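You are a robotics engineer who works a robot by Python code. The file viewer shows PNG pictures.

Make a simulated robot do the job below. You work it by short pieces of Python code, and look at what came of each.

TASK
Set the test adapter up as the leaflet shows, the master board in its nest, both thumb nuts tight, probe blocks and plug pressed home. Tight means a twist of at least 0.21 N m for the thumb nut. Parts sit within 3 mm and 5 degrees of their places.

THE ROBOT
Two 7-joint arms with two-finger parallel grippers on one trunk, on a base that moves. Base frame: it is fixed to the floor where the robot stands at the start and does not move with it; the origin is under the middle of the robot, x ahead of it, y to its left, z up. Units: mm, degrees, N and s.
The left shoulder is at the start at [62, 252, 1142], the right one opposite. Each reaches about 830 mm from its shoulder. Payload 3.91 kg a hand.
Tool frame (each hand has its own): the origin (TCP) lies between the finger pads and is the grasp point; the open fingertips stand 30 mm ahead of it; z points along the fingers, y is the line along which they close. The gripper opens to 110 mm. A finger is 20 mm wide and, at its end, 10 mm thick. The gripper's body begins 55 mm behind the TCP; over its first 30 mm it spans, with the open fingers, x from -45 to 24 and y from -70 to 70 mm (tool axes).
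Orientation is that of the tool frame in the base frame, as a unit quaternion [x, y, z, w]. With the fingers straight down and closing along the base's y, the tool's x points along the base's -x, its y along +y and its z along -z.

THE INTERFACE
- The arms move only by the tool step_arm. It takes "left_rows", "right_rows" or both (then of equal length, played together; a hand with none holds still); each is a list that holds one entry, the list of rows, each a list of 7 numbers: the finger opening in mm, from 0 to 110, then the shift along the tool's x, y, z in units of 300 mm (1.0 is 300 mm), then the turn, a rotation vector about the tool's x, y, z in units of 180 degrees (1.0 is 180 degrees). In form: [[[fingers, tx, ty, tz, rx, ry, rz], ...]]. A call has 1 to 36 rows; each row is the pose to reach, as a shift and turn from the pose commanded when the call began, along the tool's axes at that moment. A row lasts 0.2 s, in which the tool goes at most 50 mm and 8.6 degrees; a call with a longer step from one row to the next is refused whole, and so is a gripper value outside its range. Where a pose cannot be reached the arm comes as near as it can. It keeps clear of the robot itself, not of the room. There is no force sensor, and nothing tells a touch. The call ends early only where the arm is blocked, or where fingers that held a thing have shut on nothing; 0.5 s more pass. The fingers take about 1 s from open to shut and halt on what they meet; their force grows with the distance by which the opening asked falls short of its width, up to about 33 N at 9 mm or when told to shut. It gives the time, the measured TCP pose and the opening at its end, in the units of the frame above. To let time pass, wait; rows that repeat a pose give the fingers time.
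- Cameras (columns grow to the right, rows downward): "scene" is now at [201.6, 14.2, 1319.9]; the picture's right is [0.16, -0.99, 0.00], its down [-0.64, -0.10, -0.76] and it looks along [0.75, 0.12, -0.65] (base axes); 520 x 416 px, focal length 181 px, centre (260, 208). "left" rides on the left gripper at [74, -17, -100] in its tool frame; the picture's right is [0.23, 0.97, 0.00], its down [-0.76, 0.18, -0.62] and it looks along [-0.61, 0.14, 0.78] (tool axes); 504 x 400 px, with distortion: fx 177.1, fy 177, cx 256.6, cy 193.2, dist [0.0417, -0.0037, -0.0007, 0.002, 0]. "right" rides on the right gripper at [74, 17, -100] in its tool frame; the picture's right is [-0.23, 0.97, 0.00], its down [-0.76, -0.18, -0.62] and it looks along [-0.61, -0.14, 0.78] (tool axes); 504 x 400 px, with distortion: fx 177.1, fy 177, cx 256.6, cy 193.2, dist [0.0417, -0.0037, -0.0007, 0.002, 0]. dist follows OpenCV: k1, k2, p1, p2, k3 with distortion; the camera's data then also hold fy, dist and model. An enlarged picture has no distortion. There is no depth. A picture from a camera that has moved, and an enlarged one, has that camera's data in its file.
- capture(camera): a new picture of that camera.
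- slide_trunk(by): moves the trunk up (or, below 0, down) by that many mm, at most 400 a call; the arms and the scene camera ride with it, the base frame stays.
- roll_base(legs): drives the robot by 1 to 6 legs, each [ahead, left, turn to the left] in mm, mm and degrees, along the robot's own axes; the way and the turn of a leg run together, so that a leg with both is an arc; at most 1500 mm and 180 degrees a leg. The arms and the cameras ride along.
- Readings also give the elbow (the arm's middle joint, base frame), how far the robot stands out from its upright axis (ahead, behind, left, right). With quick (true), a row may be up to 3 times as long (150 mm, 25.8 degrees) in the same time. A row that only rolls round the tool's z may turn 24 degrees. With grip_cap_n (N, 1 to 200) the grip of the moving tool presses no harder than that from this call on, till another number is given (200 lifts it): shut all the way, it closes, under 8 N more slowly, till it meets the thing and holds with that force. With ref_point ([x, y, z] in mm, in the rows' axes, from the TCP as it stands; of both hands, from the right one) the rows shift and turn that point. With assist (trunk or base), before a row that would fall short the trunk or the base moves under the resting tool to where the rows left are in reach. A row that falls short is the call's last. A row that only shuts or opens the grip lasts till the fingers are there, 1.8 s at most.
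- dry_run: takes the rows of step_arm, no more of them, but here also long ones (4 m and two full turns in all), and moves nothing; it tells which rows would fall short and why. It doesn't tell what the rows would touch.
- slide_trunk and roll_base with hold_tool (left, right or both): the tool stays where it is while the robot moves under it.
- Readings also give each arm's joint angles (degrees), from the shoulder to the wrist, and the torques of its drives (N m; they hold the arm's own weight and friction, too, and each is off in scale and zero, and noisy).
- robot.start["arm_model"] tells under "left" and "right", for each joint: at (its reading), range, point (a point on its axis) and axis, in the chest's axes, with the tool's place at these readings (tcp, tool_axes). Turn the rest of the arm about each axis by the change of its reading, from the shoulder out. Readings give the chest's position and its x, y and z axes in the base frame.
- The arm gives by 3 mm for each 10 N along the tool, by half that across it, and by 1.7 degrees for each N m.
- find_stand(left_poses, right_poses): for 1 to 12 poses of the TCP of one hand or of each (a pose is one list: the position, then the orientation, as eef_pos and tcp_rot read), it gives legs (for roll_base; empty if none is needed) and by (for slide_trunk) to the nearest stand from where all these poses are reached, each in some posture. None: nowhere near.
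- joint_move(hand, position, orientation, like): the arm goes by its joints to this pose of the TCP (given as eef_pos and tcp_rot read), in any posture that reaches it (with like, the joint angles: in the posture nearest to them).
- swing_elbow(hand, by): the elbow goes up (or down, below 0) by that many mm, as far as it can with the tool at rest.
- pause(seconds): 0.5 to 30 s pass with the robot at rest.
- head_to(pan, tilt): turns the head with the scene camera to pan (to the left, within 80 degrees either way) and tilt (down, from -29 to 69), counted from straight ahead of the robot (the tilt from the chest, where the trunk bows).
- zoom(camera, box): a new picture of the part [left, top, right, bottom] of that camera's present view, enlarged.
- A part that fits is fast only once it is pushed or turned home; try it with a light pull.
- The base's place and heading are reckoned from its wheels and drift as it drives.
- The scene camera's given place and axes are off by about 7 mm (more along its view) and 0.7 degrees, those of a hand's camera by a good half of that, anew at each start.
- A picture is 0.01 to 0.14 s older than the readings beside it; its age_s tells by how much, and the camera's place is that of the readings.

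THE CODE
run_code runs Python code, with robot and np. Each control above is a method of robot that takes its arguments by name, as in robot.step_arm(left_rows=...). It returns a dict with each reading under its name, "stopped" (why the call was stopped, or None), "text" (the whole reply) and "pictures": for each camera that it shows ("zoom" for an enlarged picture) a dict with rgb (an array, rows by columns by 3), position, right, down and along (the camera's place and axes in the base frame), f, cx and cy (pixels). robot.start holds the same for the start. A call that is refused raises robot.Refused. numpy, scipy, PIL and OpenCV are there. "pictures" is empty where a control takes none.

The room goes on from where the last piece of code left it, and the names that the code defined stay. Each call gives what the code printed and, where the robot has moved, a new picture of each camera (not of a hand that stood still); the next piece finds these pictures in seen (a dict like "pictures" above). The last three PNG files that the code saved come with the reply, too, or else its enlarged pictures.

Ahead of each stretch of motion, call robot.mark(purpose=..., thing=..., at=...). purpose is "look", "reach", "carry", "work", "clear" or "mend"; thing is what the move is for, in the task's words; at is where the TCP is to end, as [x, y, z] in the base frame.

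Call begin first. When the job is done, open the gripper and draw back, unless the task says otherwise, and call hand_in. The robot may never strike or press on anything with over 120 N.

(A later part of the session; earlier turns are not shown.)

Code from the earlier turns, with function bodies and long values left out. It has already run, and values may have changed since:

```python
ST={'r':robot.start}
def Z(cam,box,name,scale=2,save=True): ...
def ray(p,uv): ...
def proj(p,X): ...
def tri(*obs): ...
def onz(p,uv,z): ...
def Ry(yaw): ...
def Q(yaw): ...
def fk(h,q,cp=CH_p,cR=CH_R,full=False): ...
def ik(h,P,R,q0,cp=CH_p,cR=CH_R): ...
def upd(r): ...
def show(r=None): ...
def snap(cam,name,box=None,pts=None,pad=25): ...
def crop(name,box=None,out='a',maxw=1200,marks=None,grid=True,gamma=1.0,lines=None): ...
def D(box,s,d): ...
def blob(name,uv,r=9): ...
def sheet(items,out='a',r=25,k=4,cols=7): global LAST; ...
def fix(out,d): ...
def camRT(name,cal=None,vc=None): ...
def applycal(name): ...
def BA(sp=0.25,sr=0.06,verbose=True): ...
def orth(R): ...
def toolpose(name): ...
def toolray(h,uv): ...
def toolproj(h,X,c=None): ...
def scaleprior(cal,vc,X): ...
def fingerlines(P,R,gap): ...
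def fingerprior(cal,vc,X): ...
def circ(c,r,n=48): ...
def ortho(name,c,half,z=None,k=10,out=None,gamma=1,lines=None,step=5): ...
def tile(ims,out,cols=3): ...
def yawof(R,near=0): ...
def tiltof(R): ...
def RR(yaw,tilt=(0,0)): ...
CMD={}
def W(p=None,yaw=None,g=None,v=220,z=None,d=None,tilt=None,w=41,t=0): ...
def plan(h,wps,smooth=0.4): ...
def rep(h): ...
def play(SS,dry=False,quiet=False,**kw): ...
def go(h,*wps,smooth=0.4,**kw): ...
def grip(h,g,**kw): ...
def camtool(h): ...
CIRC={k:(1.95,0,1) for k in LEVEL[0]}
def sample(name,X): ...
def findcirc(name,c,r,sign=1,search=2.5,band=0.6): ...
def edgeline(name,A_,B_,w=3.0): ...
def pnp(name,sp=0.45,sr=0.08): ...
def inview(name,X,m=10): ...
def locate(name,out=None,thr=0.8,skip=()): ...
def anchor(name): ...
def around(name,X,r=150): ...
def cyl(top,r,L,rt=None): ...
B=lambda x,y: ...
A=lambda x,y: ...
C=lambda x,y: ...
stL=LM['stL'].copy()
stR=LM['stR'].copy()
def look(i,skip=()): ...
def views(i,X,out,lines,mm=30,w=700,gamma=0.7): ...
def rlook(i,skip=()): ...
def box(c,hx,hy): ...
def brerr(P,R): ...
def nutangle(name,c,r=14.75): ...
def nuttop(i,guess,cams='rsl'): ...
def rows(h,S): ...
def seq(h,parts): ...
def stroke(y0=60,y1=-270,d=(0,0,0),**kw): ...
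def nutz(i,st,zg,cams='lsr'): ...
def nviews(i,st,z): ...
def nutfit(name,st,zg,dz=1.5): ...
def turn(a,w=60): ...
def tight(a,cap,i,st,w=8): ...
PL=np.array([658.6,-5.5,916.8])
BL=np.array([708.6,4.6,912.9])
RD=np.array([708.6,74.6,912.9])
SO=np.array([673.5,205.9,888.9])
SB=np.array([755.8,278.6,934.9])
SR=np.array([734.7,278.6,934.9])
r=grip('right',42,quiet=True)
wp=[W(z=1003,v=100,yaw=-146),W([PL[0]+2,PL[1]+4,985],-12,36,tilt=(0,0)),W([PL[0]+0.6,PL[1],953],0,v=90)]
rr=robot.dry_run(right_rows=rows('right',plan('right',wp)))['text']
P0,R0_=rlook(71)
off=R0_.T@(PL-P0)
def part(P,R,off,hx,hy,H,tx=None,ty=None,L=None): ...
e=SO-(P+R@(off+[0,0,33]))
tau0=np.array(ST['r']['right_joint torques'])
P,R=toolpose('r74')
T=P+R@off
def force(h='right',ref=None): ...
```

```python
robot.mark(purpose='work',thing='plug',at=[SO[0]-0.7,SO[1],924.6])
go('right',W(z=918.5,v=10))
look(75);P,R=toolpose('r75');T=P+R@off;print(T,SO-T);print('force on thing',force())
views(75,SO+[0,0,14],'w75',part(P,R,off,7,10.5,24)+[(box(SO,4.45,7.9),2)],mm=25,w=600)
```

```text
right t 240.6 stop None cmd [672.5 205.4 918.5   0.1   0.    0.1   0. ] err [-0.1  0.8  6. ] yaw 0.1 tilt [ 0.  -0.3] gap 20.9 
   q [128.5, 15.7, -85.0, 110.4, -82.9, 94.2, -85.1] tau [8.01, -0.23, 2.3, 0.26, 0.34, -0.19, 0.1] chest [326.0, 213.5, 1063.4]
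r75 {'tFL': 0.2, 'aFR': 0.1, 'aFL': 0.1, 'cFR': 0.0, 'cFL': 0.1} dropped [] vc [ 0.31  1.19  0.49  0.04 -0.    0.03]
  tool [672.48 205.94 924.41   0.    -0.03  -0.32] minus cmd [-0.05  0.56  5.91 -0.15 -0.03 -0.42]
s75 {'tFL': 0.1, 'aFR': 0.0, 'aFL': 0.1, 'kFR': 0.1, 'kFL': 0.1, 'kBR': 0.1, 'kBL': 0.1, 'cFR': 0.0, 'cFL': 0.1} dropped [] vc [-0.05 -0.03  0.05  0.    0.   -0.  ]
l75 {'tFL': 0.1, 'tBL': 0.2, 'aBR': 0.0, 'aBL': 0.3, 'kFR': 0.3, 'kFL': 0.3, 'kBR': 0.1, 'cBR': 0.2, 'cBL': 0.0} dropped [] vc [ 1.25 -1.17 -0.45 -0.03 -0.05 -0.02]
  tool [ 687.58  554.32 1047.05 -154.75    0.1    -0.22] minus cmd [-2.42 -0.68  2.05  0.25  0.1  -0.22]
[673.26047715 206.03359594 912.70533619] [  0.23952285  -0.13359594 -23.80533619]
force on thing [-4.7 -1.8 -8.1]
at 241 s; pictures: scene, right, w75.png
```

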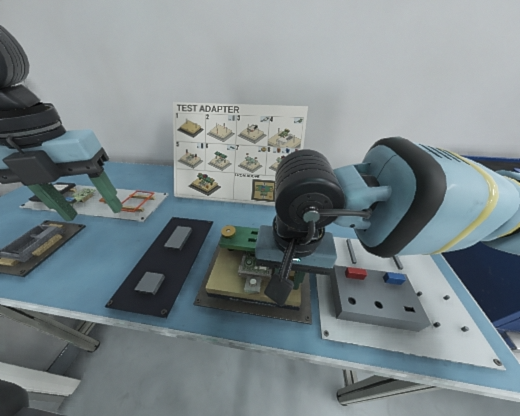

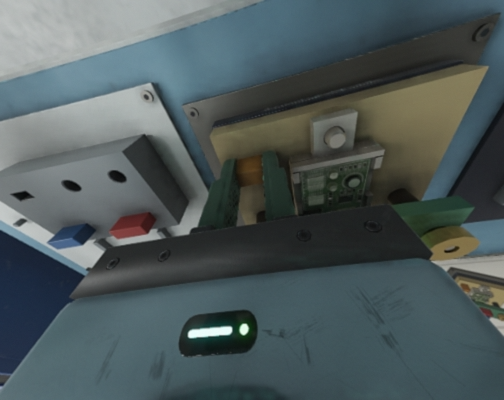

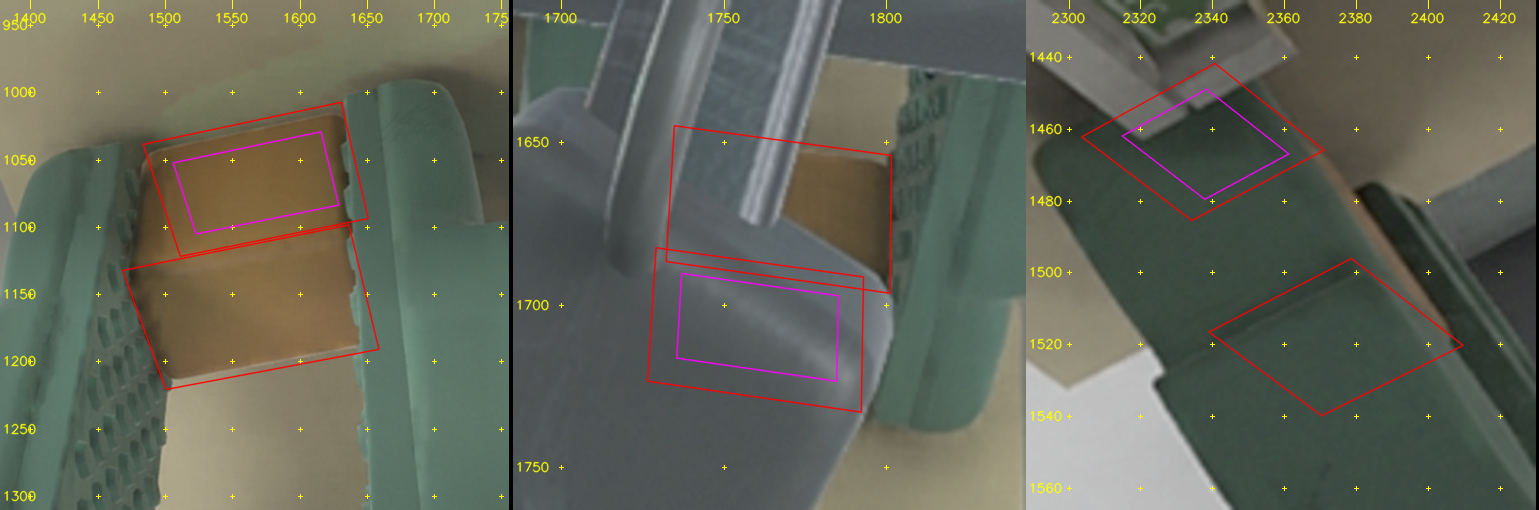

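```python
go('right',W(z=913.5,v=12))
P,R=rlook(76);print(P+R@off,force())
go('right',W(z=926.6,v=22))
look(77);P,R=toolpose('r77');T=P+R@off;print(T,SO-T);print('force on thing',force())
views(77,SO+[0,0,14],'w77',part(P,R,off,7,10.5,24)+[(box(SO,4.45,7.9),2)],mm=25,w=500)
```

```text
right t 241.9 stop None cmd [672.5 205.4 913.5   0.1   0.    0.1   0. ] err [-0.1  0.8 10.9] yaw 0.1 tilt [ 0.  -0.3] gap 20.9 
   q [128.4, 15.7, -85.0, 110.3, -83.0, 94.2, -85.3] tau [5.51, -1.56, -0.55, -0.33, -0.07, -0.32, 0.06] chest [327.0, 213.0, 1063.6]
r76 {'tFL': 0.3, 'aFR': 0.1, 'aFL': 0.0, 'cFR': 0.2, 'cFL': 0.1} dropped [] vc [ 0.28  1.2   0.43  0.05 -0.02  0.02]
  tool [672.44 205.88 924.31  -0.01   0.05  -0.38] minus cmd [-0.08  0.5  10.81 -0.16  0.05 -0.48]
[673.24145888 205.9874802  912.60069836] [ -2.5   1.8 -17.5]
right t 243.1 stop None cmd [672.5 205.4 926.6   0.1   0.    0.1   0. ] err [-0.   0.8 -2.2] yaw 0.1 tilt [-0.1 -0.2] gap 20.9 
   q [128.5, 15.7, -84.8, 110.5, -82.7, 94.4, -85.1] tau [12.37, 0.61, 6.43, -0.65, 0.5, 0.3, 0.06] chest [327.8, 214.0, 1063.8]
r77 {'tFL': 0.1, 'aFR': 0.2, 'aFL': 0.2, 'cFR': 0.2, 'cFL': 0.2} dropped [] vc [-1.    0.73 -0.81 -0.01  0.02 -0.02]
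  tool [672.6  205.84 924.31   0.02  -0.01  -0.17] minus cmd [ 0.08  0.46 -2.29 -0.13 -0.01 -0.27]
s77 {'tFL': 0.1, 'aFR': 0.0, 'aFL': 0.1, 'kFR': 0.1, 'kFL': 0.0, 'kBR': 0.1, 'kBL': 0.1, 'cFR': 0.1, 'cFL': 0.2} dropped [] vc [0.02 0.01 0.03 0.   0.   0.  ]
l77 {'tFL': 0.4, 'tBL': 0.2, 'aBR': 0.2, 'aBL': 0.2, 'kFR': 0.3, 'kFL': 0.1, 'kBR': 0.1, 'cBR': 0.3, 'cBL': 0.2} dropped [] vc [0.98 1.   1.13 0.02 0.01 0.04]
  tool [ 688.5   554.54 1046.65 -154.74    0.07   -0.21] minus cmd [-1.5  -0.46  1.65  0.26  0.07 -0.21]
[673.35503302 205.93247821 912.60234646] [  0.14496698  -0.03247821 -23.70234646]
force on thing [-4.1 -3.3  5.2]
at 243 s; pictures: scene, w77.png
```

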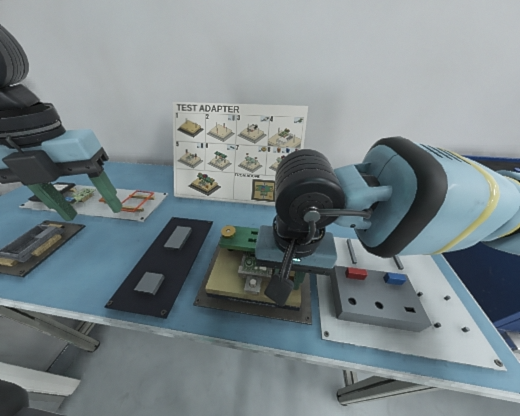

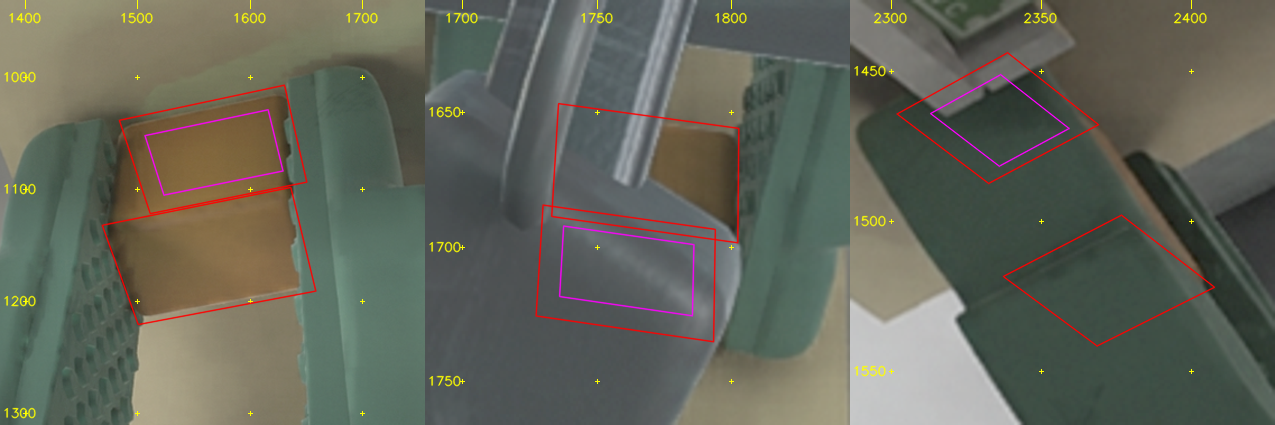

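```python
robot.mark(purpose='clear',thing='plug',at=[672.5,205.4,965])
grip('right',30,quiet=True)
robot.mark(purpose='reach',thing='blue probe block',at=[BL[0],BL[1],927.5])
go('right',W(z=968,v=110),W([679,130,970],g=44),W([BL[0],BL[1]+2,966]),W([BL[0]+0.3,BL[1],950],v=60))
look(78);P,R=toolpose('r78');print(BL-P)
pl=[box(SO+[0,0,24],7,10.5),box(SO,7,10.5)]
tile([crop('r78',[1200,800,1950,1400],None,600,lines=fingerlines(P,R,44)+[box(BL,6.5,15),box(BL-[0,0,20],6.5,15)]),crop('s78',around('s78',SO+[0,0,10],80),None,500,lines=pl),crop('r78',around('r78',SO+[0,0,10],250),None,500,lines=pl)],'w78')
```

```text
right t 246.4 stop None cmd [708.9   4.6 950.    0.1   0.    0.1  44. ] err [0.2 1.5 0.1] yaw 0.1 tilt [ 0. -0.] gap 42.7 
   q [128.1, 48.5, -80.6, 118.4, -80.3, 100.0, -109.4] tau [10.22, -1.25, 4.91, -1.82, -0.07, 0.04, 0.12] chest [327.6, 214.2, 1064.9]
r78 {'tFR': 0.1, 'tBL': 0.1, 'aBR': 0.2, 'cBR': 0.1} dropped [] vc [ 0.85  0.37  0.75  0.02 -0.04 -0.02]
  tool [708.89   5.09 950.23   0.     0.01   0.1 ] minus cmd [-0.01  0.49  0.23 -0.15  0.01 -0.  ]
s78 {'tFL': 0.1, 'tBL': 0.0, 'aFR': 0.0, 'aFL': 0.1, 'aBR': 0.1, 'kFR': 0.0, 'kFL': 0.1, 'kBR': 0.0, 'kBL': 0.1, 'cFR': 0.1, 'cFL': 0.2} dropped [] vc [ 0.03 -0.04 -0.01  0.    0.   -0.  ]
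l78 {'tFL': 0.3, 'tBL': 0.3, 'aBR': 0.1, 'aBL': 0.2, 'kFR': 0.3, 'kFL': 0.1, 'kBR': 0.1, 'cFR': 0.2, 'cBR': 0.3, 'cBL': 0.2} dropped [] vc [1.03 0.99 1.09 0.02 0.02 0.04]
  tool [ 688.02  554.37 1046.51 -154.75    0.08   -0.2 ] minus cmd [-1.98 -0.63  1.51  0.25  0.08 -0.2 ]
[ -0.2882028   -0.48820497 -37.32905266]
at 246 s; pictures: scene, right, w78.png
```

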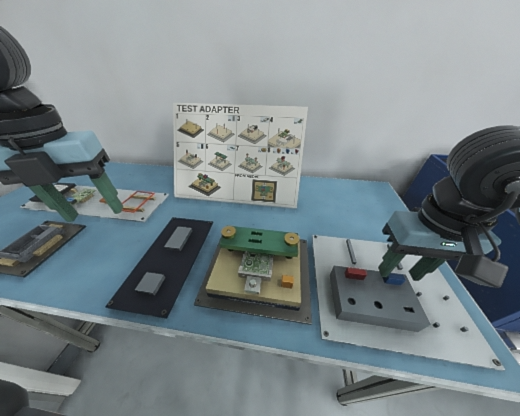

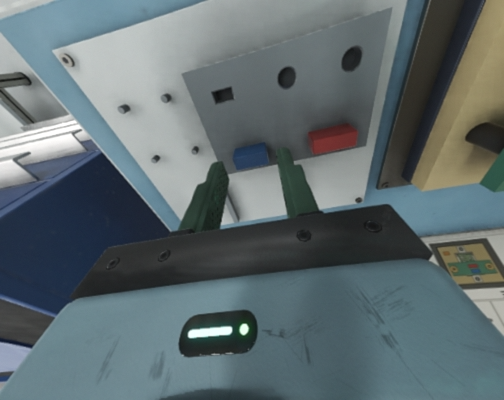

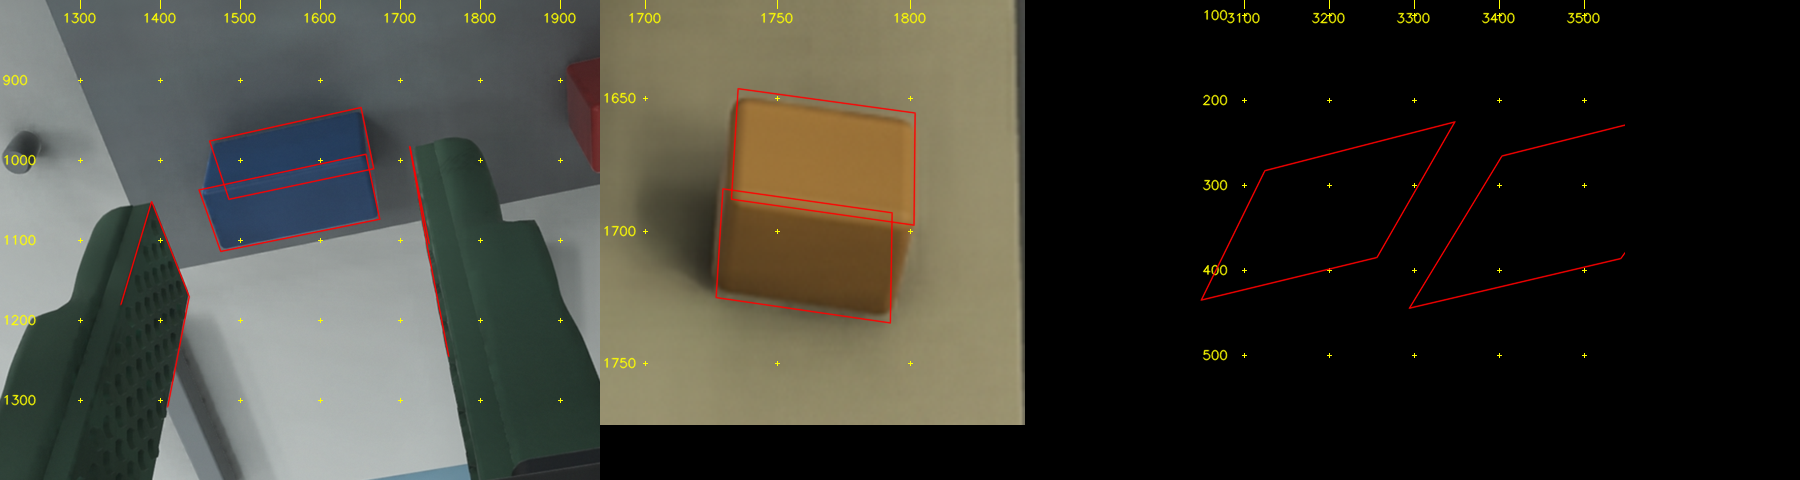

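```python
go('right',W(d=[-0.2,-0.4,-6],v=40),W(z=927.5,v=50))
grip('right',0)
P0,R0_=rlook(79);off=R0_.T@(BL-P0);print(off);off[1]=0.1
assert 27<ST['r']['right_finger_gap']<32
robot.mark(purpose='carry',thing='blue probe block',at=[SB[0],SB[1],969.5])
go('right',W(z=975,v=70),W([718,60,1027]),W([SB[0]+off[0]-1,SB[1]-6,1027]),W([SB[0]+off[0],SB[1]-0.4,1001],v=50))
look(80)
P,R=toolpose('r80');T=P+R@off;print(T,SB-T)
views(80,SB+[0,0,24],'w80',part(P,R,off,6.5,15,20,4,12,12)+[(box(SB,4.9,12.85),2)],mm=30,w=750)
```

```text
right t 247.9 stop None cmd [708.7   4.2 927.5   0.1   0.    0.1  44. ] err [ 0.4  1.1 -0.3] yaw 0.1 tilt [ 0. -0.] gap 42.7 
   q [125.6, 49.2, -81.7, 119.5, -83.1, 98.2, -109.4] tau [9.99, 0.82, 5.17, -1.01, -0.03, 0.0, 0.11] chest [327.6, 214.2, 1064.9]
right t 248.4 stop None cmd [708.7   4.2 927.5   0.1   0.    0.1   0. ] err [ 0.4  1.1 -0.5] yaw 0.1 tilt [ 0. -0.] gap 28.9 
   q [125.5, 49.2, -81.7, 119.5, -83.2, 98.2, -109.4] tau [10.01, 0.06, 5.25, -1.38, 0.0, 0.04, 0.07] chest [327.7, 214.2, 1064.9]
r79 {'tFR': 0.2, 'aBR': 0.3, 'cBR': 0.0} dropped [] vc [ 0.32  1.58 -0.96  0.07 -0.03 -0.06]
  tool [708.42   4.11 927.27   0.01  -0.05   0.06] minus cmd [-0.28 -0.09 -0.23 -0.14 -0.05 -0.04]
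[-0.194404    0.50356877 14.37343582]
right t 251.7 stop None cmd [ 755.6  278.2 1001.     0.1    0.     0.1    0. ] err [0.9 1.2 0.6] yaw 0.1 tilt [ 0. -0.] gap 28.9 
   q [137.6, 0.3, -85.1, 76.8, -76.5, 98.1, -102.2] tau [12.49, 2.68, 5.1, -2.45, -0.06, -0.01, 0.05] chest [327.6, 213.4, 1062.8]
r80 {'tBL': 0.1, 'aFR': 0.2, 'aBL': 0.2, 'kBR': 0.2, 'kBL': 0.2, 'cFR': 0.0} dropped [] vc [-0.66  1.61  0.31  0.05  0.02 -0.05]
  tool [ 755.62  278.16 1000.64    0.02   -0.05    0.07] minus cmd [ 0.02 -0.04 -0.36 -0.13 -0.05 -0.03]
s80 {'tFL': 0.1, 'tBL': 0.1, 'aFR': 0.1, 'aFL': 0.1, 'aBR': 0.1, 'kFR': 0.1, 'kFL': 0.1, 'kBR': 0.1, 'kBL': 0.1, 'cFR': 0.1, 'cFL': 0.2} dropped [] vc [ 0.06 -0.02  0.05 -0.    0.01 -0.  ]
l80 {'tFL': 0.3, 'tBL': 0.3, 'aBR': 0.1, 'aBL': 0.2, 'kFR': 0.3, 'kFL': 0.1, 'kBR': 0.1, 'cFR': 0.2, 'cBR': 0.3, 'cBL': 0.2} dropped [] vc [0.92 1.09 1.15 0.02 0.02 0.04]
  tool [ 688.05  554.37 1046.66 -154.75    0.08   -0.22] minus cmd [-1.95 -0.63  1.66  0.25  0.08 -0.22]
[755.80167891 278.25047195 986.26462922] [ -0.00167891   0.34952805 -51.36462922]
at 252 s; pictures: scene, right, w80.png
```

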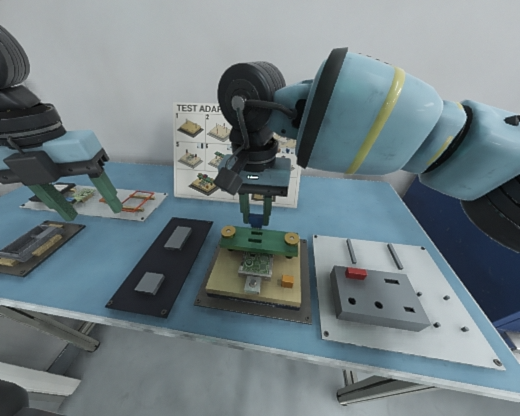

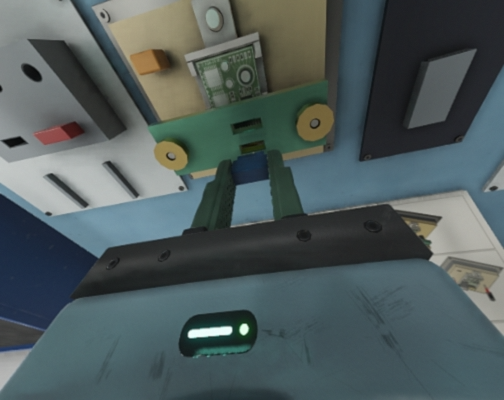

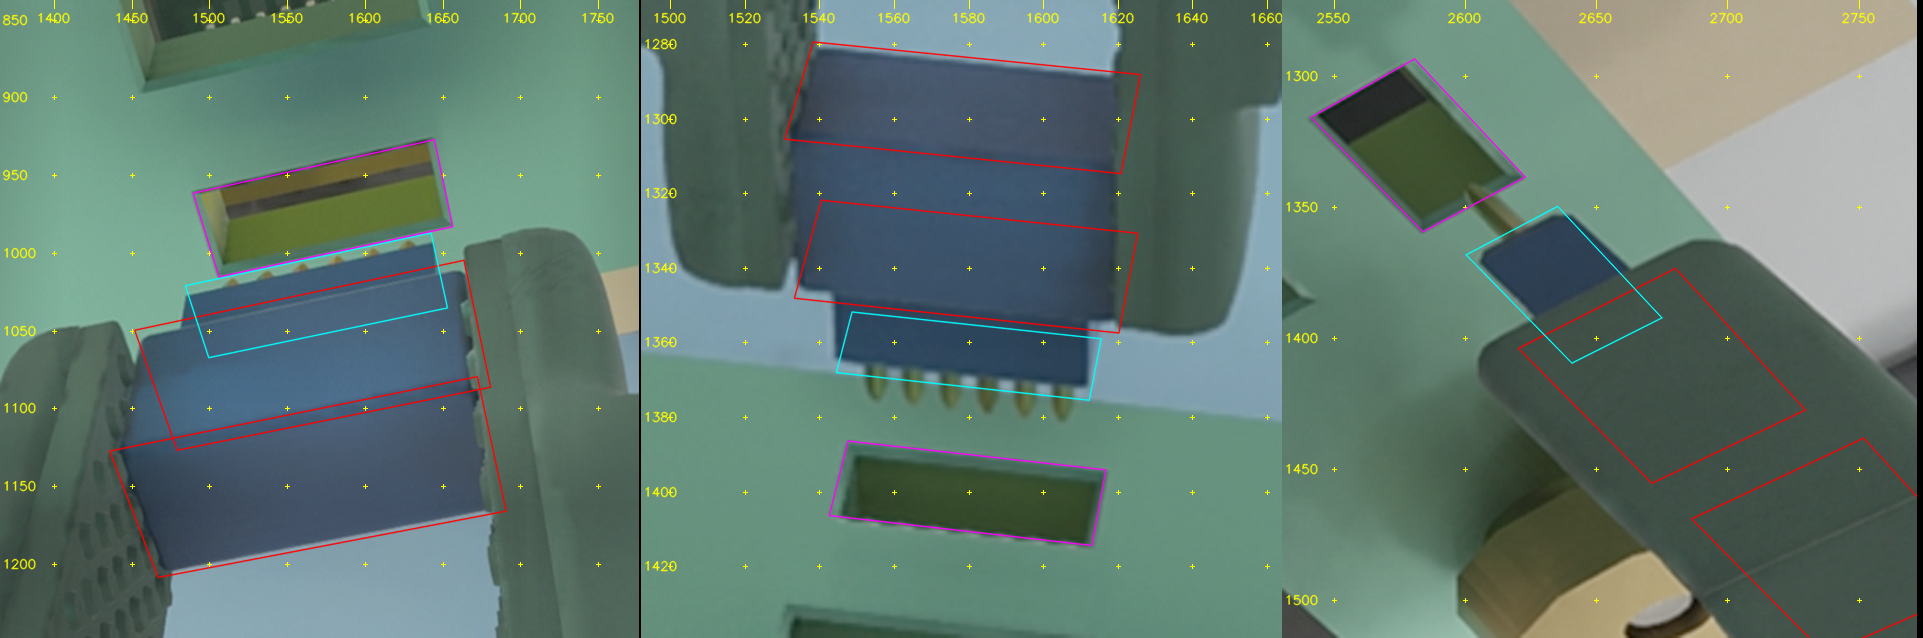

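```python
off+=[-0.3,0.1,0]
go('right',W(d=[-0.3,0.25,-18],v=35))
P,R=rlook(81);e=SB-(P+R@(off+[0,0,31]));print(e);assert np.abs(e[:2]).max()<1.4
tau0=np.array(ST['r']['right_joint torques'])
go('right',W(d=[0.75*e[0],0.75*e[1],-0.5],t=0.3),W(d=[0,0,e[2]+0.5-7],v=13))
look(82);P,R=toolpose('r82');T=P+R@off;print(T,SB-T);print('force on thing',force())
views(82,SB+[0,0,14],'w82',part(P,R,off,6.5,15,20)+[(box(SB,4.9,12.85),2)],mm=26,w=600)
```

```text
right t 253.0 stop None cmd [755.3 278.4 983.    0.1   0.    0.1   0. ] err [-0.4 -0.3 -0.8] yaw 0.1 tilt [ 0. -0.] gap 28.9 
   q [136.0, 0.7, -86.0, 78.3, -77.8, 96.6, -101.5] tau [12.38, 2.62, 5.22, -2.68, -0.02, 0.02, 0.04] chest [327.5, 213.4, 1062.8]
r81 {'tBL': 0.0, 'aFR': 0.1, 'aBL': 0.1, 'kBR': 0.2, 'kBL': 0.3, 'cFR': 0.2} dropped [] vc [ 1.51  1.12  0.07  0.05 -0.04 -0.05]
  tool [755.11 278.39 982.81   0.04  -0.05   0.06] minus cmd [-0.19 -0.06 -0.19 -0.11 -0.05 -0.04]
[ 0.24355721  0.05508964 -2.53608601]
right t 254.7 stop None cmd [755.5 278.5 973.5   0.1   0.    0.1   0. ] err [0.9 0.1 1.9] yaw 0.1 tilt [ 0. -0.] gap 28.9 
   q [135.2, 0.8, -86.5, 78.9, -78.4, 95.9, -101.3] tau [12.37, 3.38, 5.16, -1.87, -0.04, -0.04, 0.09] chest [327.5, 213.4, 1062.8]
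r82 {'tBL': 0.1, 'aFR': 0.3, 'kBR': 0.3, 'kBL': 0.3, 'cFR': 0.3} dropped [] vc [0.17 0.49 0.81 0.03 0.02 0.01]
  tool [755.35 278.54 974.1    0.03  -0.05   0.02] minus cmd [-0.14  0.05  0.63 -0.12 -0.05 -0.08]
s82 {'tFL': 0.1, 'tBL': 0.1, 'aFR': 0.1, 'aFL': 0.1, 'aBR': 0.1, 'kFR': 0.1, 'kFL': 0.0, 'kBR': 0.1, 'kBL': 0.0, 'cFR': 0.1, 'cFL': 0.2} dropped [] vc [ 0.01 -0.01  0.07 -0.    0.   -0.01]
l82 {'tFL': 0.3, 'tBL': 0.3, 'aBR': 0.1, 'aBL': 0.2, 'kFR': 0.3, 'kFL': 0.1, 'kBR': 0.1, 'cFR': 0.2, 'cBR': 0.3, 'cBL': 0.2} dropped [] vc [0.99 1.03 1.14 0.02 0.02 0.04]
  tool [ 688.03  554.4  1046.65 -154.75    0.08   -0.22] minus cmd [-1.97 -0.6   1.65  0.25  0.08 -0.22]
[755.83624083 278.7248252  959.72372268] [ -0.03624083  -0.1248252  -24.82372268]
force on thing [-1.4 -2.2  0.4]
at 255 s; pictures: scene, right, w82.png
```

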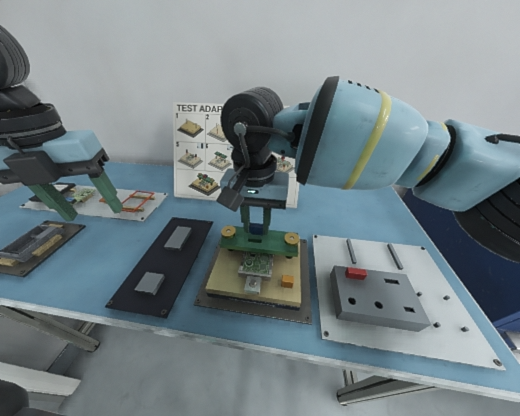

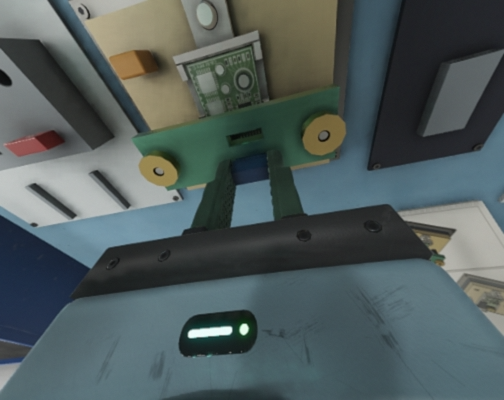

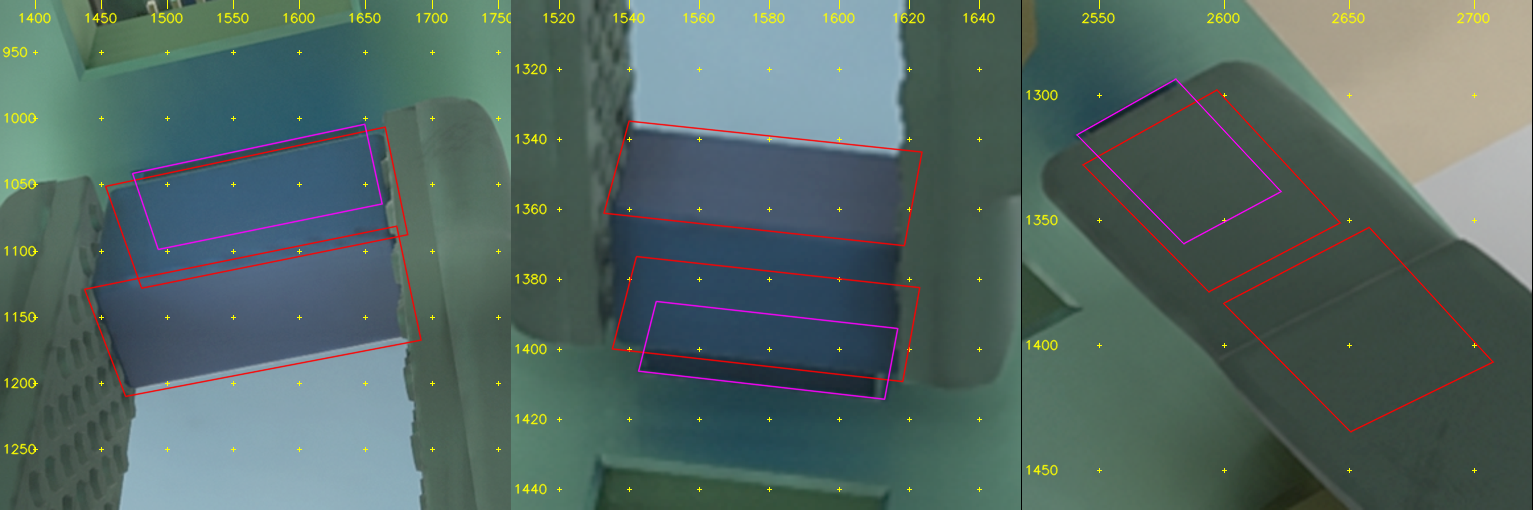

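```python
robot.mark(purpose='work',thing='blue probe block',at=[755.4,278.5,969.3])
go('right',W(z=958.5,v=13))
P,R=rlook(83);T=P+R@off;print(T,force())
if T[2]<955.3:
    go('right',W(z=P[2]+2.2,v=22))
look(84);P,R=toolpose('r84');T=P+R@off;print(T,SB-T);print('force on thing',force())
views(84,SB+[0,0,14],'w84',part(P,R,off,6.5,15,20)+[(box(SB,4.9,12.85),2)],mm=26,w=600)
```

```text
right t 256.5 stop None cmd [755.5 278.5 958.5   0.1   0.    0.1   0. ] err [-0.1  0.5 10.5] yaw 0.0 tilt [ 0.1 -0. ] gap 28.9 
   q [134.6, 0.9, -86.7, 79.1, -78.9, 95.5, -101.2] tau [5.57, -0.5, -0.37, 0.07, 0.05, -0.15, 0.09] chest [326.0, 213.8, 1063.8]
r83 {'tBL': 0.2, 'aFR': 0.2, 'kBR': 0.3, 'kBL': 0.1, 'cFR': 0.2} dropped [] vc [-0.39  1.11  0.03 -0.    0.01 -0.01]
  tool [755.18 278.22 969.36   0.01   0.05  -0.04] minus cmd [-0.31 -0.27 10.86 -0.14  0.05 -0.14]
[755.68075071 278.43261375 954.98807411] [ -4.1   1.3 -17.1]
right t 257.6 stop None cmd [755.5 278.5 971.6   0.1   0.    0.1   0. ] err [ 0.   0.6 -2.6] yaw 0.1 tilt [ 0. -0.] gap 28.9 
   q [134.7, 0.9, -86.6, 79.3, -78.8, 95.7, -101.1] tau [14.17, 3.11, 6.37, -2.76, -0.03, 0.14, 0.04] chest [327.9, 213.7, 1064.7]
r84 {'tBL': 0.3, 'aFR': 0.0, 'kBR': 0.2, 'kBL': 0.3, 'cFR': 0.1} dropped [] vc [ 0.51  0.09  0.56  0.05 -0.03  0.01]
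  tool [755.32 278.41 969.43   0.01  -0.05   0.11] minus cmd [-0.17 -0.08 -2.13 -0.14 -0.05  0.01]
s84 {'tFL': 0.1, 'tBL': 0.1, 'aFR': 0.1, 'aFL': 0.1, 'aBR': 0.1, 'kFR': 0.1, 'kFL': 0.0, 'kBR': 0.0, 'kBL': 0.1, 'cFR': 0.1, 'cFL': 0.2} dropped [] vc [ 0.04  0.06 -0.05  0.    0.    0.  ]
l84 {'tFL': 0.3, 'tBL': 0.3, 'aBR': 0.2, 'aBL': 0.2, 'kFR': 0.2, 'kFL': 0.1, 'kBR': 0.1, 'cFR': 0.2, 'cBR': 0.3, 'cBL': 0.2} dropped [] vc [0.93 1.18 1.12 0.02 0.02 0.04]
  tool [ 688.07  554.81 1046.64 -154.73    0.06   -0.22] minus cmd [-1.93 -0.19  1.64  0.27  0.06 -0.22]
[755.7824923  278.6015133  955.05845406] [  0.0175077   -0.0015133  -20.15845406]
force on thing [-0.4 -0.9  4.3]
at 258 s; pictures: scene, right, w84.png
```

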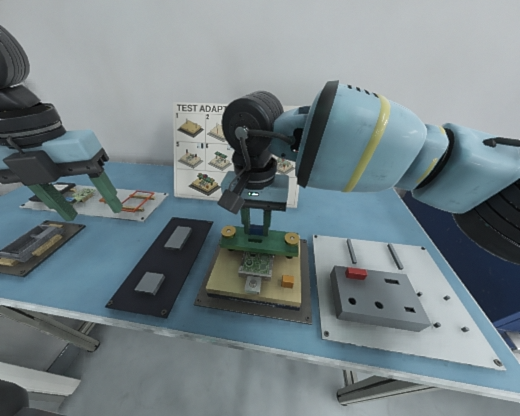

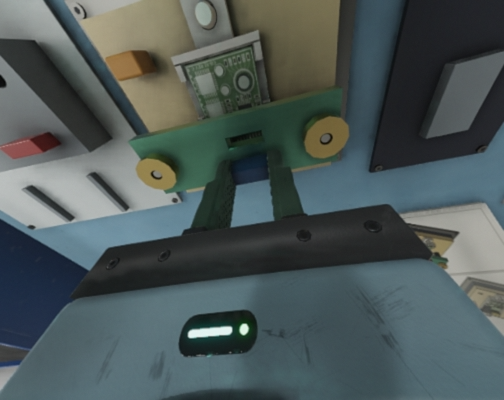

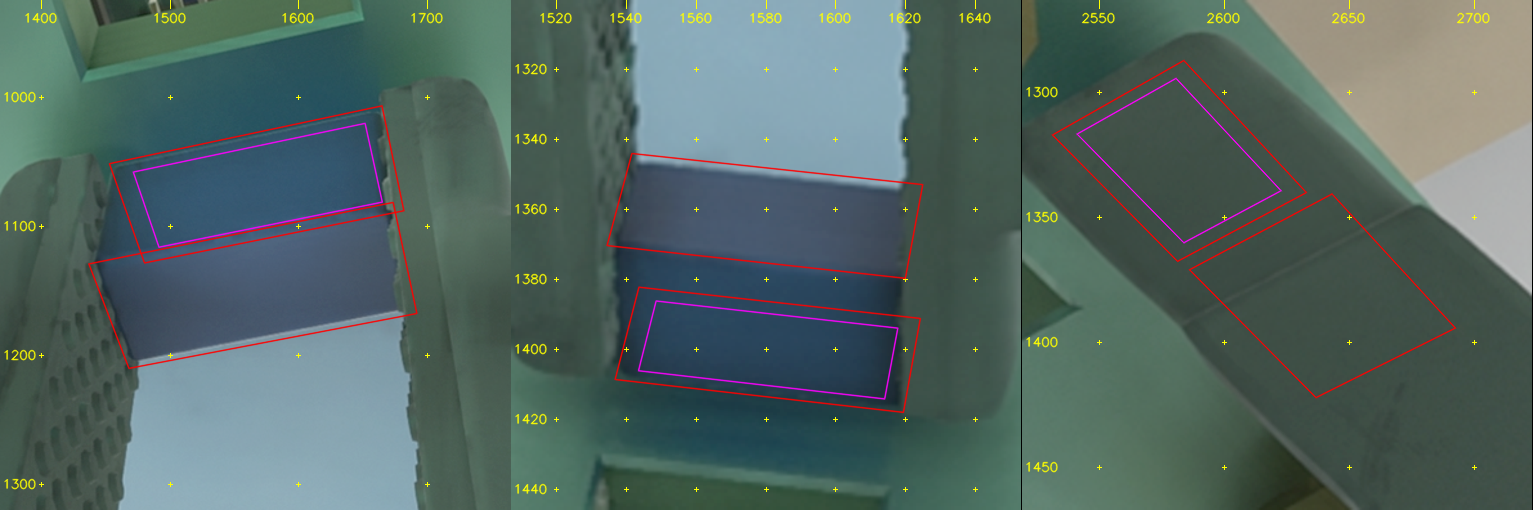

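```python
robot.mark(purpose='clear',thing='blue probe block',at=[755.5,278.5,1005])
grip('right',40,quiet=True)
robot.mark(purpose='reach',thing='red probe block',at=[RD[0],RD[1],927.5])
go('right',W(z=1008,v=100),W([722,130,1003],g=48),W([RD[0],RD[1]+1,972]),W([RD[0],RD[1],950],v=60))
look(85);P,R=toolpose('r85');print(RD-P)
pl=[box(SB+[0,0,20],6.5,15),box(SB,6.5,15)]
tile([crop('r85',[1200,800,1950,1400],None,600,lines=fingerlines(P,R,48)+[box(RD,6.5,17),box(RD-[0,0,20],6.5,17)]),crop('s85',around('s85',SB+[0,0,10],80),None,500,lines=pl),crop('l85',around('l85',SB+[0,0,10],120),None,500,lines=pl)],'w85')
```

```text
right t 260.7 stop None cmd [708.6  74.6 950.    0.1   0.    0.1  48. ] err [0.5 0.5 2. ] yaw 0.1 tilt [0.1 0.3] gap 47.6 
   q [132.1, 37.5, -85.1, 115.3, -78.5, 96.2, -101.6] tau [10.67, 0.17, 5.12, -1.94, -0.05, 0.02, 0.11] chest [327.8, 213.5, 1064.7]
r85 {'aFR': 0.1, 'aBR': 0.2} dropped [] vc [-0.08  0.25 -0.7   0.    0.02 -0.01]
  tool [708.21  74.24 950.39   0.07   0.05   0.3 ] minus cmd [-0.39 -0.36  0.39 -0.08  0.05  0.2 ]
s85 {'tFL': 0.1, 'tBL': 0.0, 'aFR': 0.1, 'aFL': 0.1, 'aBR': 0.1, 'kFR': 0.1, 'kFL': 0.1, 'kBR': 0.1, 'kBL': 0.1, 'cFR': 0.1, 'cFL': 0.2} dropped [] vc [ 0.04  0.01  0.01 -0.   -0.   -0.  ]
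l85 {'tFL': 0.3, 'tBL': 0.3, 'aBR': 0.1, 'aBL': 0.2, 'kFR': 0.2, 'kFL': 0.1, 'kBR': 0.2, 'cFR': 0.4, 'cBR': 0.3, 'cBL': 0.2} dropped [] vc [1.07 1.15 1.11 0.02 0.03 0.04]
  tool [ 688.09  554.5  1046.63 -154.74    0.07   -0.21] minus cmd [-1.91 -0.5   1.63  0.26  0.07 -0.21]
[  0.39059174   0.36499697 -37.48629622]
at 261 s; pictures: scene, right, w85.png
```

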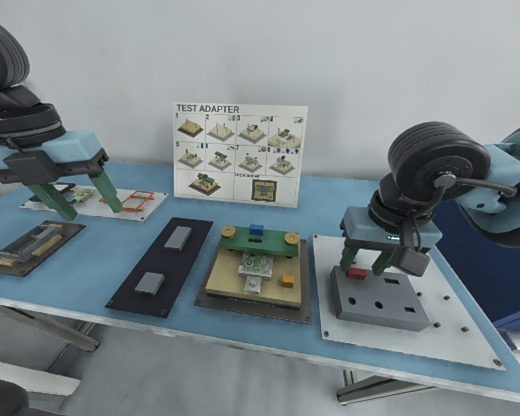

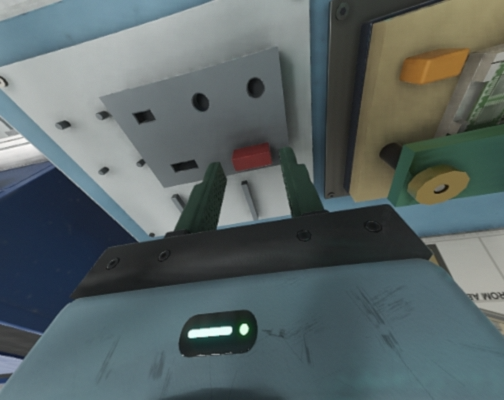

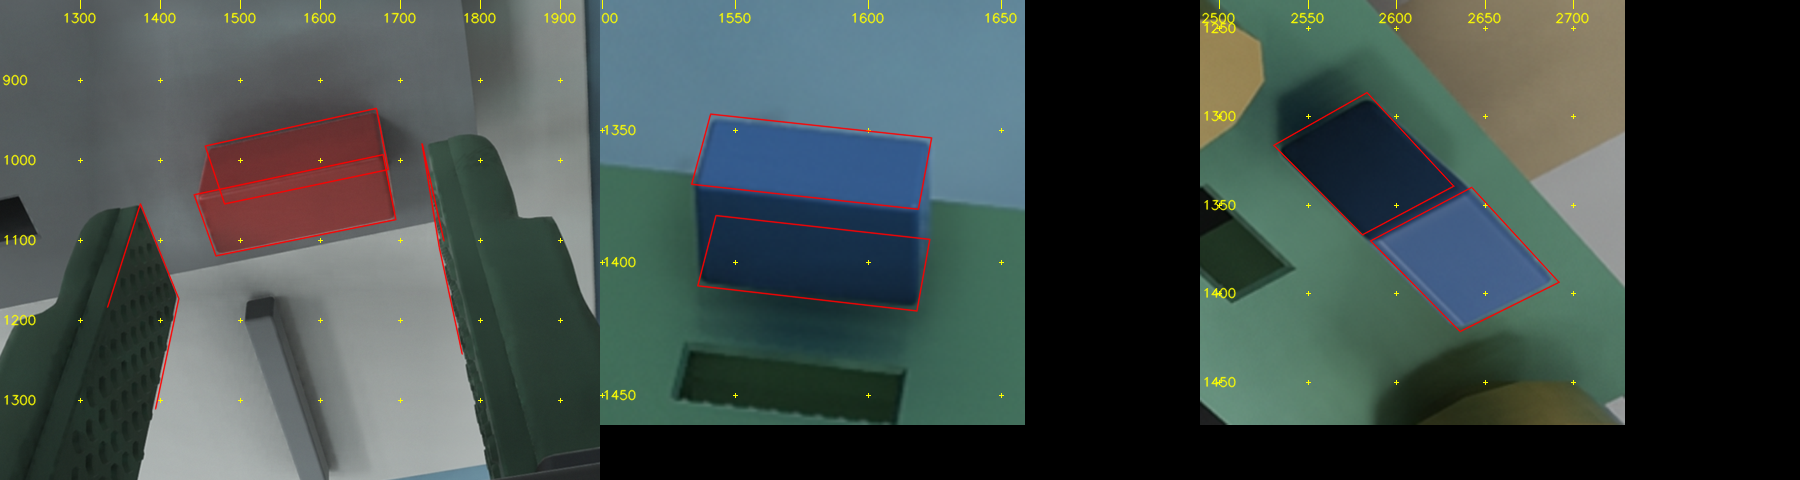

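```python
go('right',W(d=[0.3,0.2,-6],v=40),W(z=927.5,v=50))
grip('right',0)
P0,R0_=rlook(86);off=R0_.T@(RD-P0);print(off);off[1]=0.2
assert 31<ST['r']['right_finger_gap']<36
robot.mark(purpose='carry',thing='red probe block',at=[SR[0],SR[1],969.5])
go('right',W(z=985,v=70),W([712,110,1038]),W([SR[0]+off[0]-1,SR[1]-6,1038]),W([SR[0]+off[0]-0.2,SR[1]-0.2,1010],v=50))
look(87)
P,R=toolpose('r87');T=P+R@off;print(T,SR-T)
views(87,SR+[0,0,28],'w87',part(P,R,off,6.5,17,20,4,14,11)+[(box(SR,4.9,14.85),2)],mm=33,w=750)
```

```text
right t 262.2 stop None cmd [708.9  74.8 927.5   0.1   0.    0.1  48. ] err [-0.3 -0.2  0.5] yaw 0.1 tilt [0.1 0.3] gap 47.6 
   q [131.3, 37.8, -87.7, 116.2, -80.4, 93.7, -101.5] tau [11.08, -0.85, 5.43, -2.02, 0.03, 0.11, 0.11] chest [326.4, 213.5, 1062.8]
right t 262.7 stop None cmd [708.9  74.8 927.5   0.1   0.    0.1   0. ] err [-0.3 -0.1  0.6] yaw 0.1 tilt [0.2 0. ] gap 32.7 
   q [131.2, 37.9, -87.7, 116.5, -80.8, 93.6, -101.3] tau [10.98, 0.46, 5.62, -1.45, -0.01, 0.04, 0.08] chest [326.5, 213.5, 1062.9]
r86 {'aBR': 0.2} dropped [] vc [ 0.55  1.82  1.31  0.04 -0.03  0.03]
  tool [708.38  74.47 927.67   0.11   0.06  -0.06] minus cmd [-0.52 -0.33  0.17 -0.04  0.06 -0.16]
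[-0.20252463  0.11732968 14.76957659]
right t 266.0 stop None cmd [ 734.3  278.4 1010.     0.1    0.     0.1    0. ] err [0.8 1.  0.9] yaw 0.1 tilt [0.2 0. ] gap 32.7 
   q [139.6, 1.2, -84.9, 81.1, -74.1, 97.7, -98.7] tau [12.04, 3.73, 5.18, -2.28, -0.06, -0.03, 0.11] chest [327.4, 214.0, 1063.0]
r87 {'tFL': 0.2, 'tBL': 0.0, 'aFR': 0.1, 'aBL': 0.1, 'kBR': 0.1, 'kBL': 0.3, 'cFR': 0.2} dropped [] vc [-0.2   1.55  0.11  0.09 -0.03 -0.09]
  tool [ 734.62  278.85 1011.2     0.08    0.06   -0.  ] minus cmd [ 0.33  0.45  1.2  -0.07  0.06 -0.1 ]
s87 {'tFL': 0.1, 'tBL': 0.0, 'aFR': 0.0, 'aFL': 0.0, 'aBR': 0.0, 'kFR': 0.1, 'kFL': 0.0, 'kBR': 0.0, 'kBL': 0.0, 'cFR': 0.1, 'cFL': 0.2} dropped [] vc [ 0.01 -0.04 -0.04  0.    0.   -0.  ]
l87 {'tFL': 0.3, 'tBL': 0.2, 'aBR': 0.1, 'aBL': 0.2, 'kFR': 0.3, 'kFL': 0.2, 'kBR': 0.1, 'cFR': 0.2, 'cBR': 0.3, 'cBL': 0.2} dropped [] vc [0.96 1.07 1.13 0.02 0.02 0.04]
  tool [ 688.09  554.44 1046.64 -154.75    0.08   -0.22] minus cmd [-1.91 -0.56  1.64  0.25  0.08 -0.22]
[734.82611051 279.06451099 996.42909812] [ -0.12611051  -0.46451099 -61.52909812]
at 266 s; pictures: scene, right, w87.png
```

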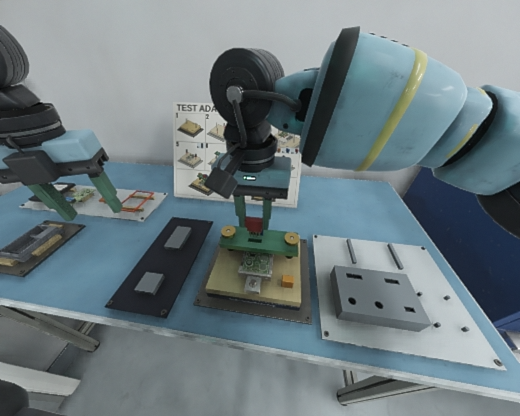

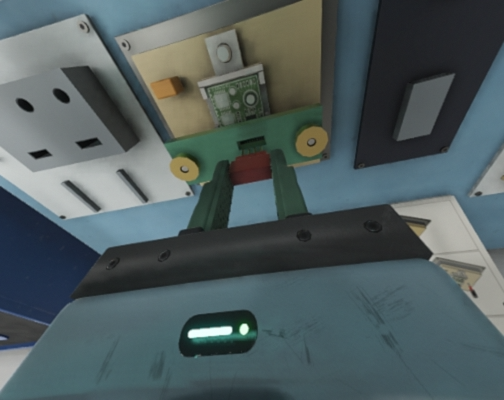

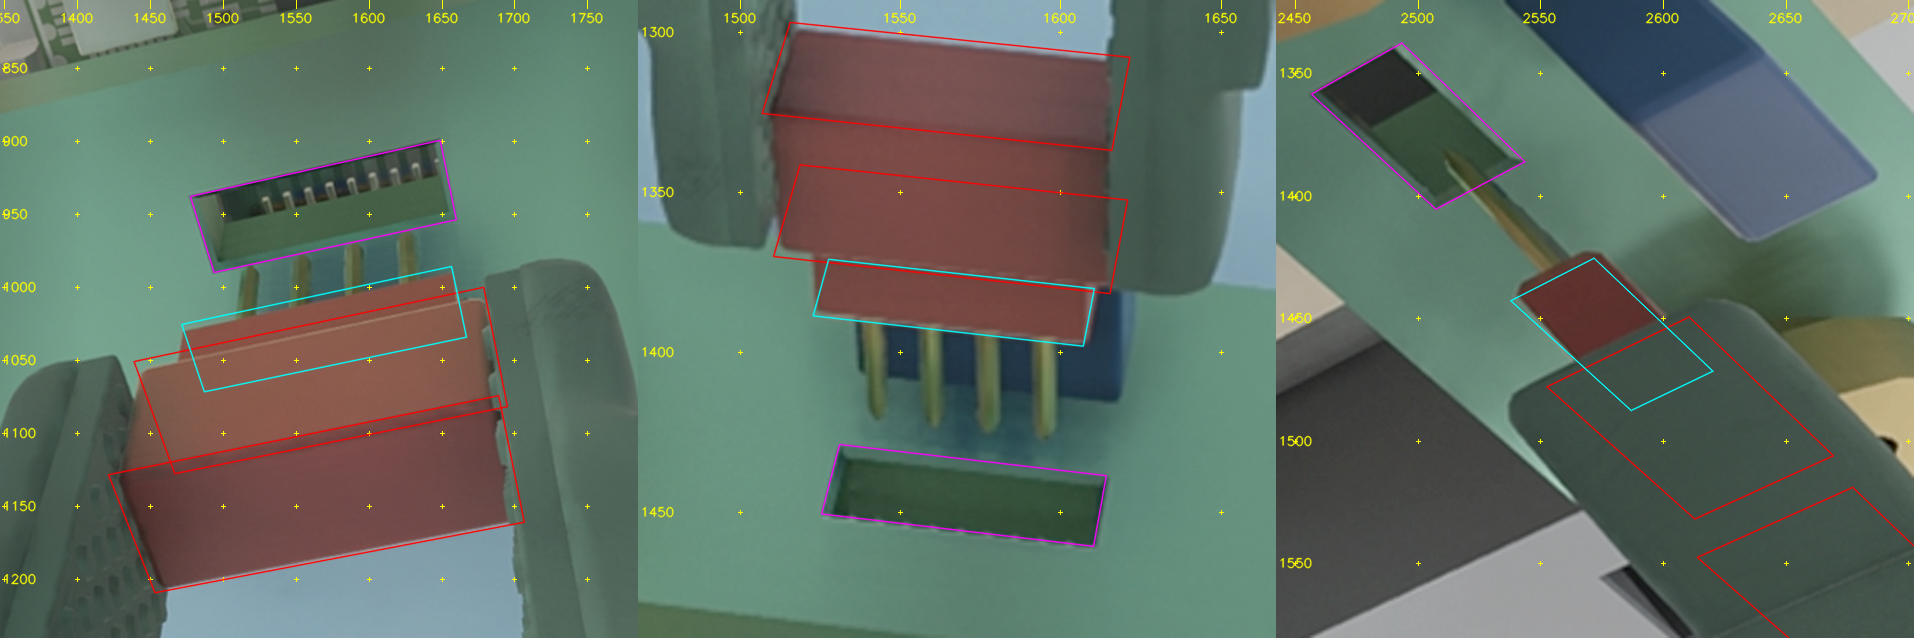

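```python
off+=[-0.45,0,0]
go('right',W(d=[-0.45,-0.35,-26.6],v=38))
P,R=rlook(88);e=SR-(P+R@(off+[0,0,31.6]));print(e);assert np.abs(e[:2]).max()<1.4
tau0=np.array(ST['r']['right_joint torques'])
go('right',W(d=[0.75*e[0],0.75*e[1],-0.5],t=0.3),W(d=[0,0,e[2]+0.5-7],v=13))
look(89);P,R=toolpose('r89');T=P+R@off;print(T,SR-T);print('force on thing',force())
views(89,SR+[0,0,14],'w89',part(P,R,off,6.5,17,20)+[(box(SR,4.9,14.85),2)],mm=26,w=600)
```

```text
right t 267.7 stop None cmd [733.8 278.  983.4   0.1   0.    0.1   0. ] err [ 0.1  1.  -0.2] yaw 0.1 tilt [0.2 0. ] gap 32.7 
   q [137.2, 1.8, -86.5, 83.5, -76.1, 95.3, -97.5] tau [11.86, 3.04, 5.34, -2.44, -0.06, 0.0, 0.07] chest [327.3, 213.9, 1063.0]
r88 {'tFL': 0.1, 'tBL': 0.4, 'aFR': 0.2, 'aBL': 1.2, 'kBR': 0.5, 'kBL': 0.3, 'cFR': 0.2} dropped [] vc [ 0.16 -0.13  0.8   0.03 -0.04 -0.06]
  tool [733.44 278.61 983.51   0.08   0.13  -0.04] minus cmd [-0.4   0.56  0.11 -0.07  0.13 -0.14]
[ 0.574754   -0.3088644  -2.24540693]
right t 269.3 stop None cmd [734.3 277.8 974.2   0.1   0.    0.1   0. ] err [1.  0.3 0.5] yaw 0.1 tilt [ 0.3 -0.1] gap 32.7 
   q [136.4, 2.2, -86.9, 84.3, -76.9, 94.5, -97.3] tau [11.8, 4.58, 4.83, -2.23, -0.08, 0.43, 0.09] chest [327.3, 214.2, 1063.1]
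r89 {'tFL': 0.2, 'tBL': 0.1, 'aFR': 0.2, 'kBR': 0.3, 'kBL': 0.1, 'cFR': 0.2} dropped [] vc [-0.66 -0.21  0.71  0.05 -0.01 -0.06]
  tool [733.85 277.99 974.61   0.1    0.21  -0.04] minus cmd [-0.43  0.17  0.45 -0.05  0.21 -0.14]
s89 {'tFL': 0.1, 'tBL': 0.1, 'aFR': 0.0, 'aFL': 0.1, 'aBR': 0.0, 'kFR': 0.1, 'kFL': 0.0, 'kBR': 0.1, 'kBL': 0.1, 'cFR': 0.0, 'cFL': 0.1} dropped [] vc [ 0.    0.06 -0.   -0.   -0.   -0.  ]
l89 {'tFL': 0.3, 'tBL': 0.2, 'aBR': 0.1, 'aBL': 0.2, 'kFR': 0.2, 'kFL': 0.2, 'kBR': 0.1, 'cFR': 0.2, 'cBR': 0.3, 'cBL': 0.2} dropped [] vc [ 0.69 -0.01 -0.5   0.01  0.02  0.03]
  tool [ 687.94  554.75 1046.71 -154.74    0.08   -0.22] minus cmd [-2.06 -0.25  1.71  0.26  0.08 -0.22]
[734.51307097 278.24545061 959.83831882] [  0.18692903   0.35454939 -24.93831882]
force on thing [-0.4 -3.9  0.1]
at 269 s; pictures: scene, right, w89.png
```

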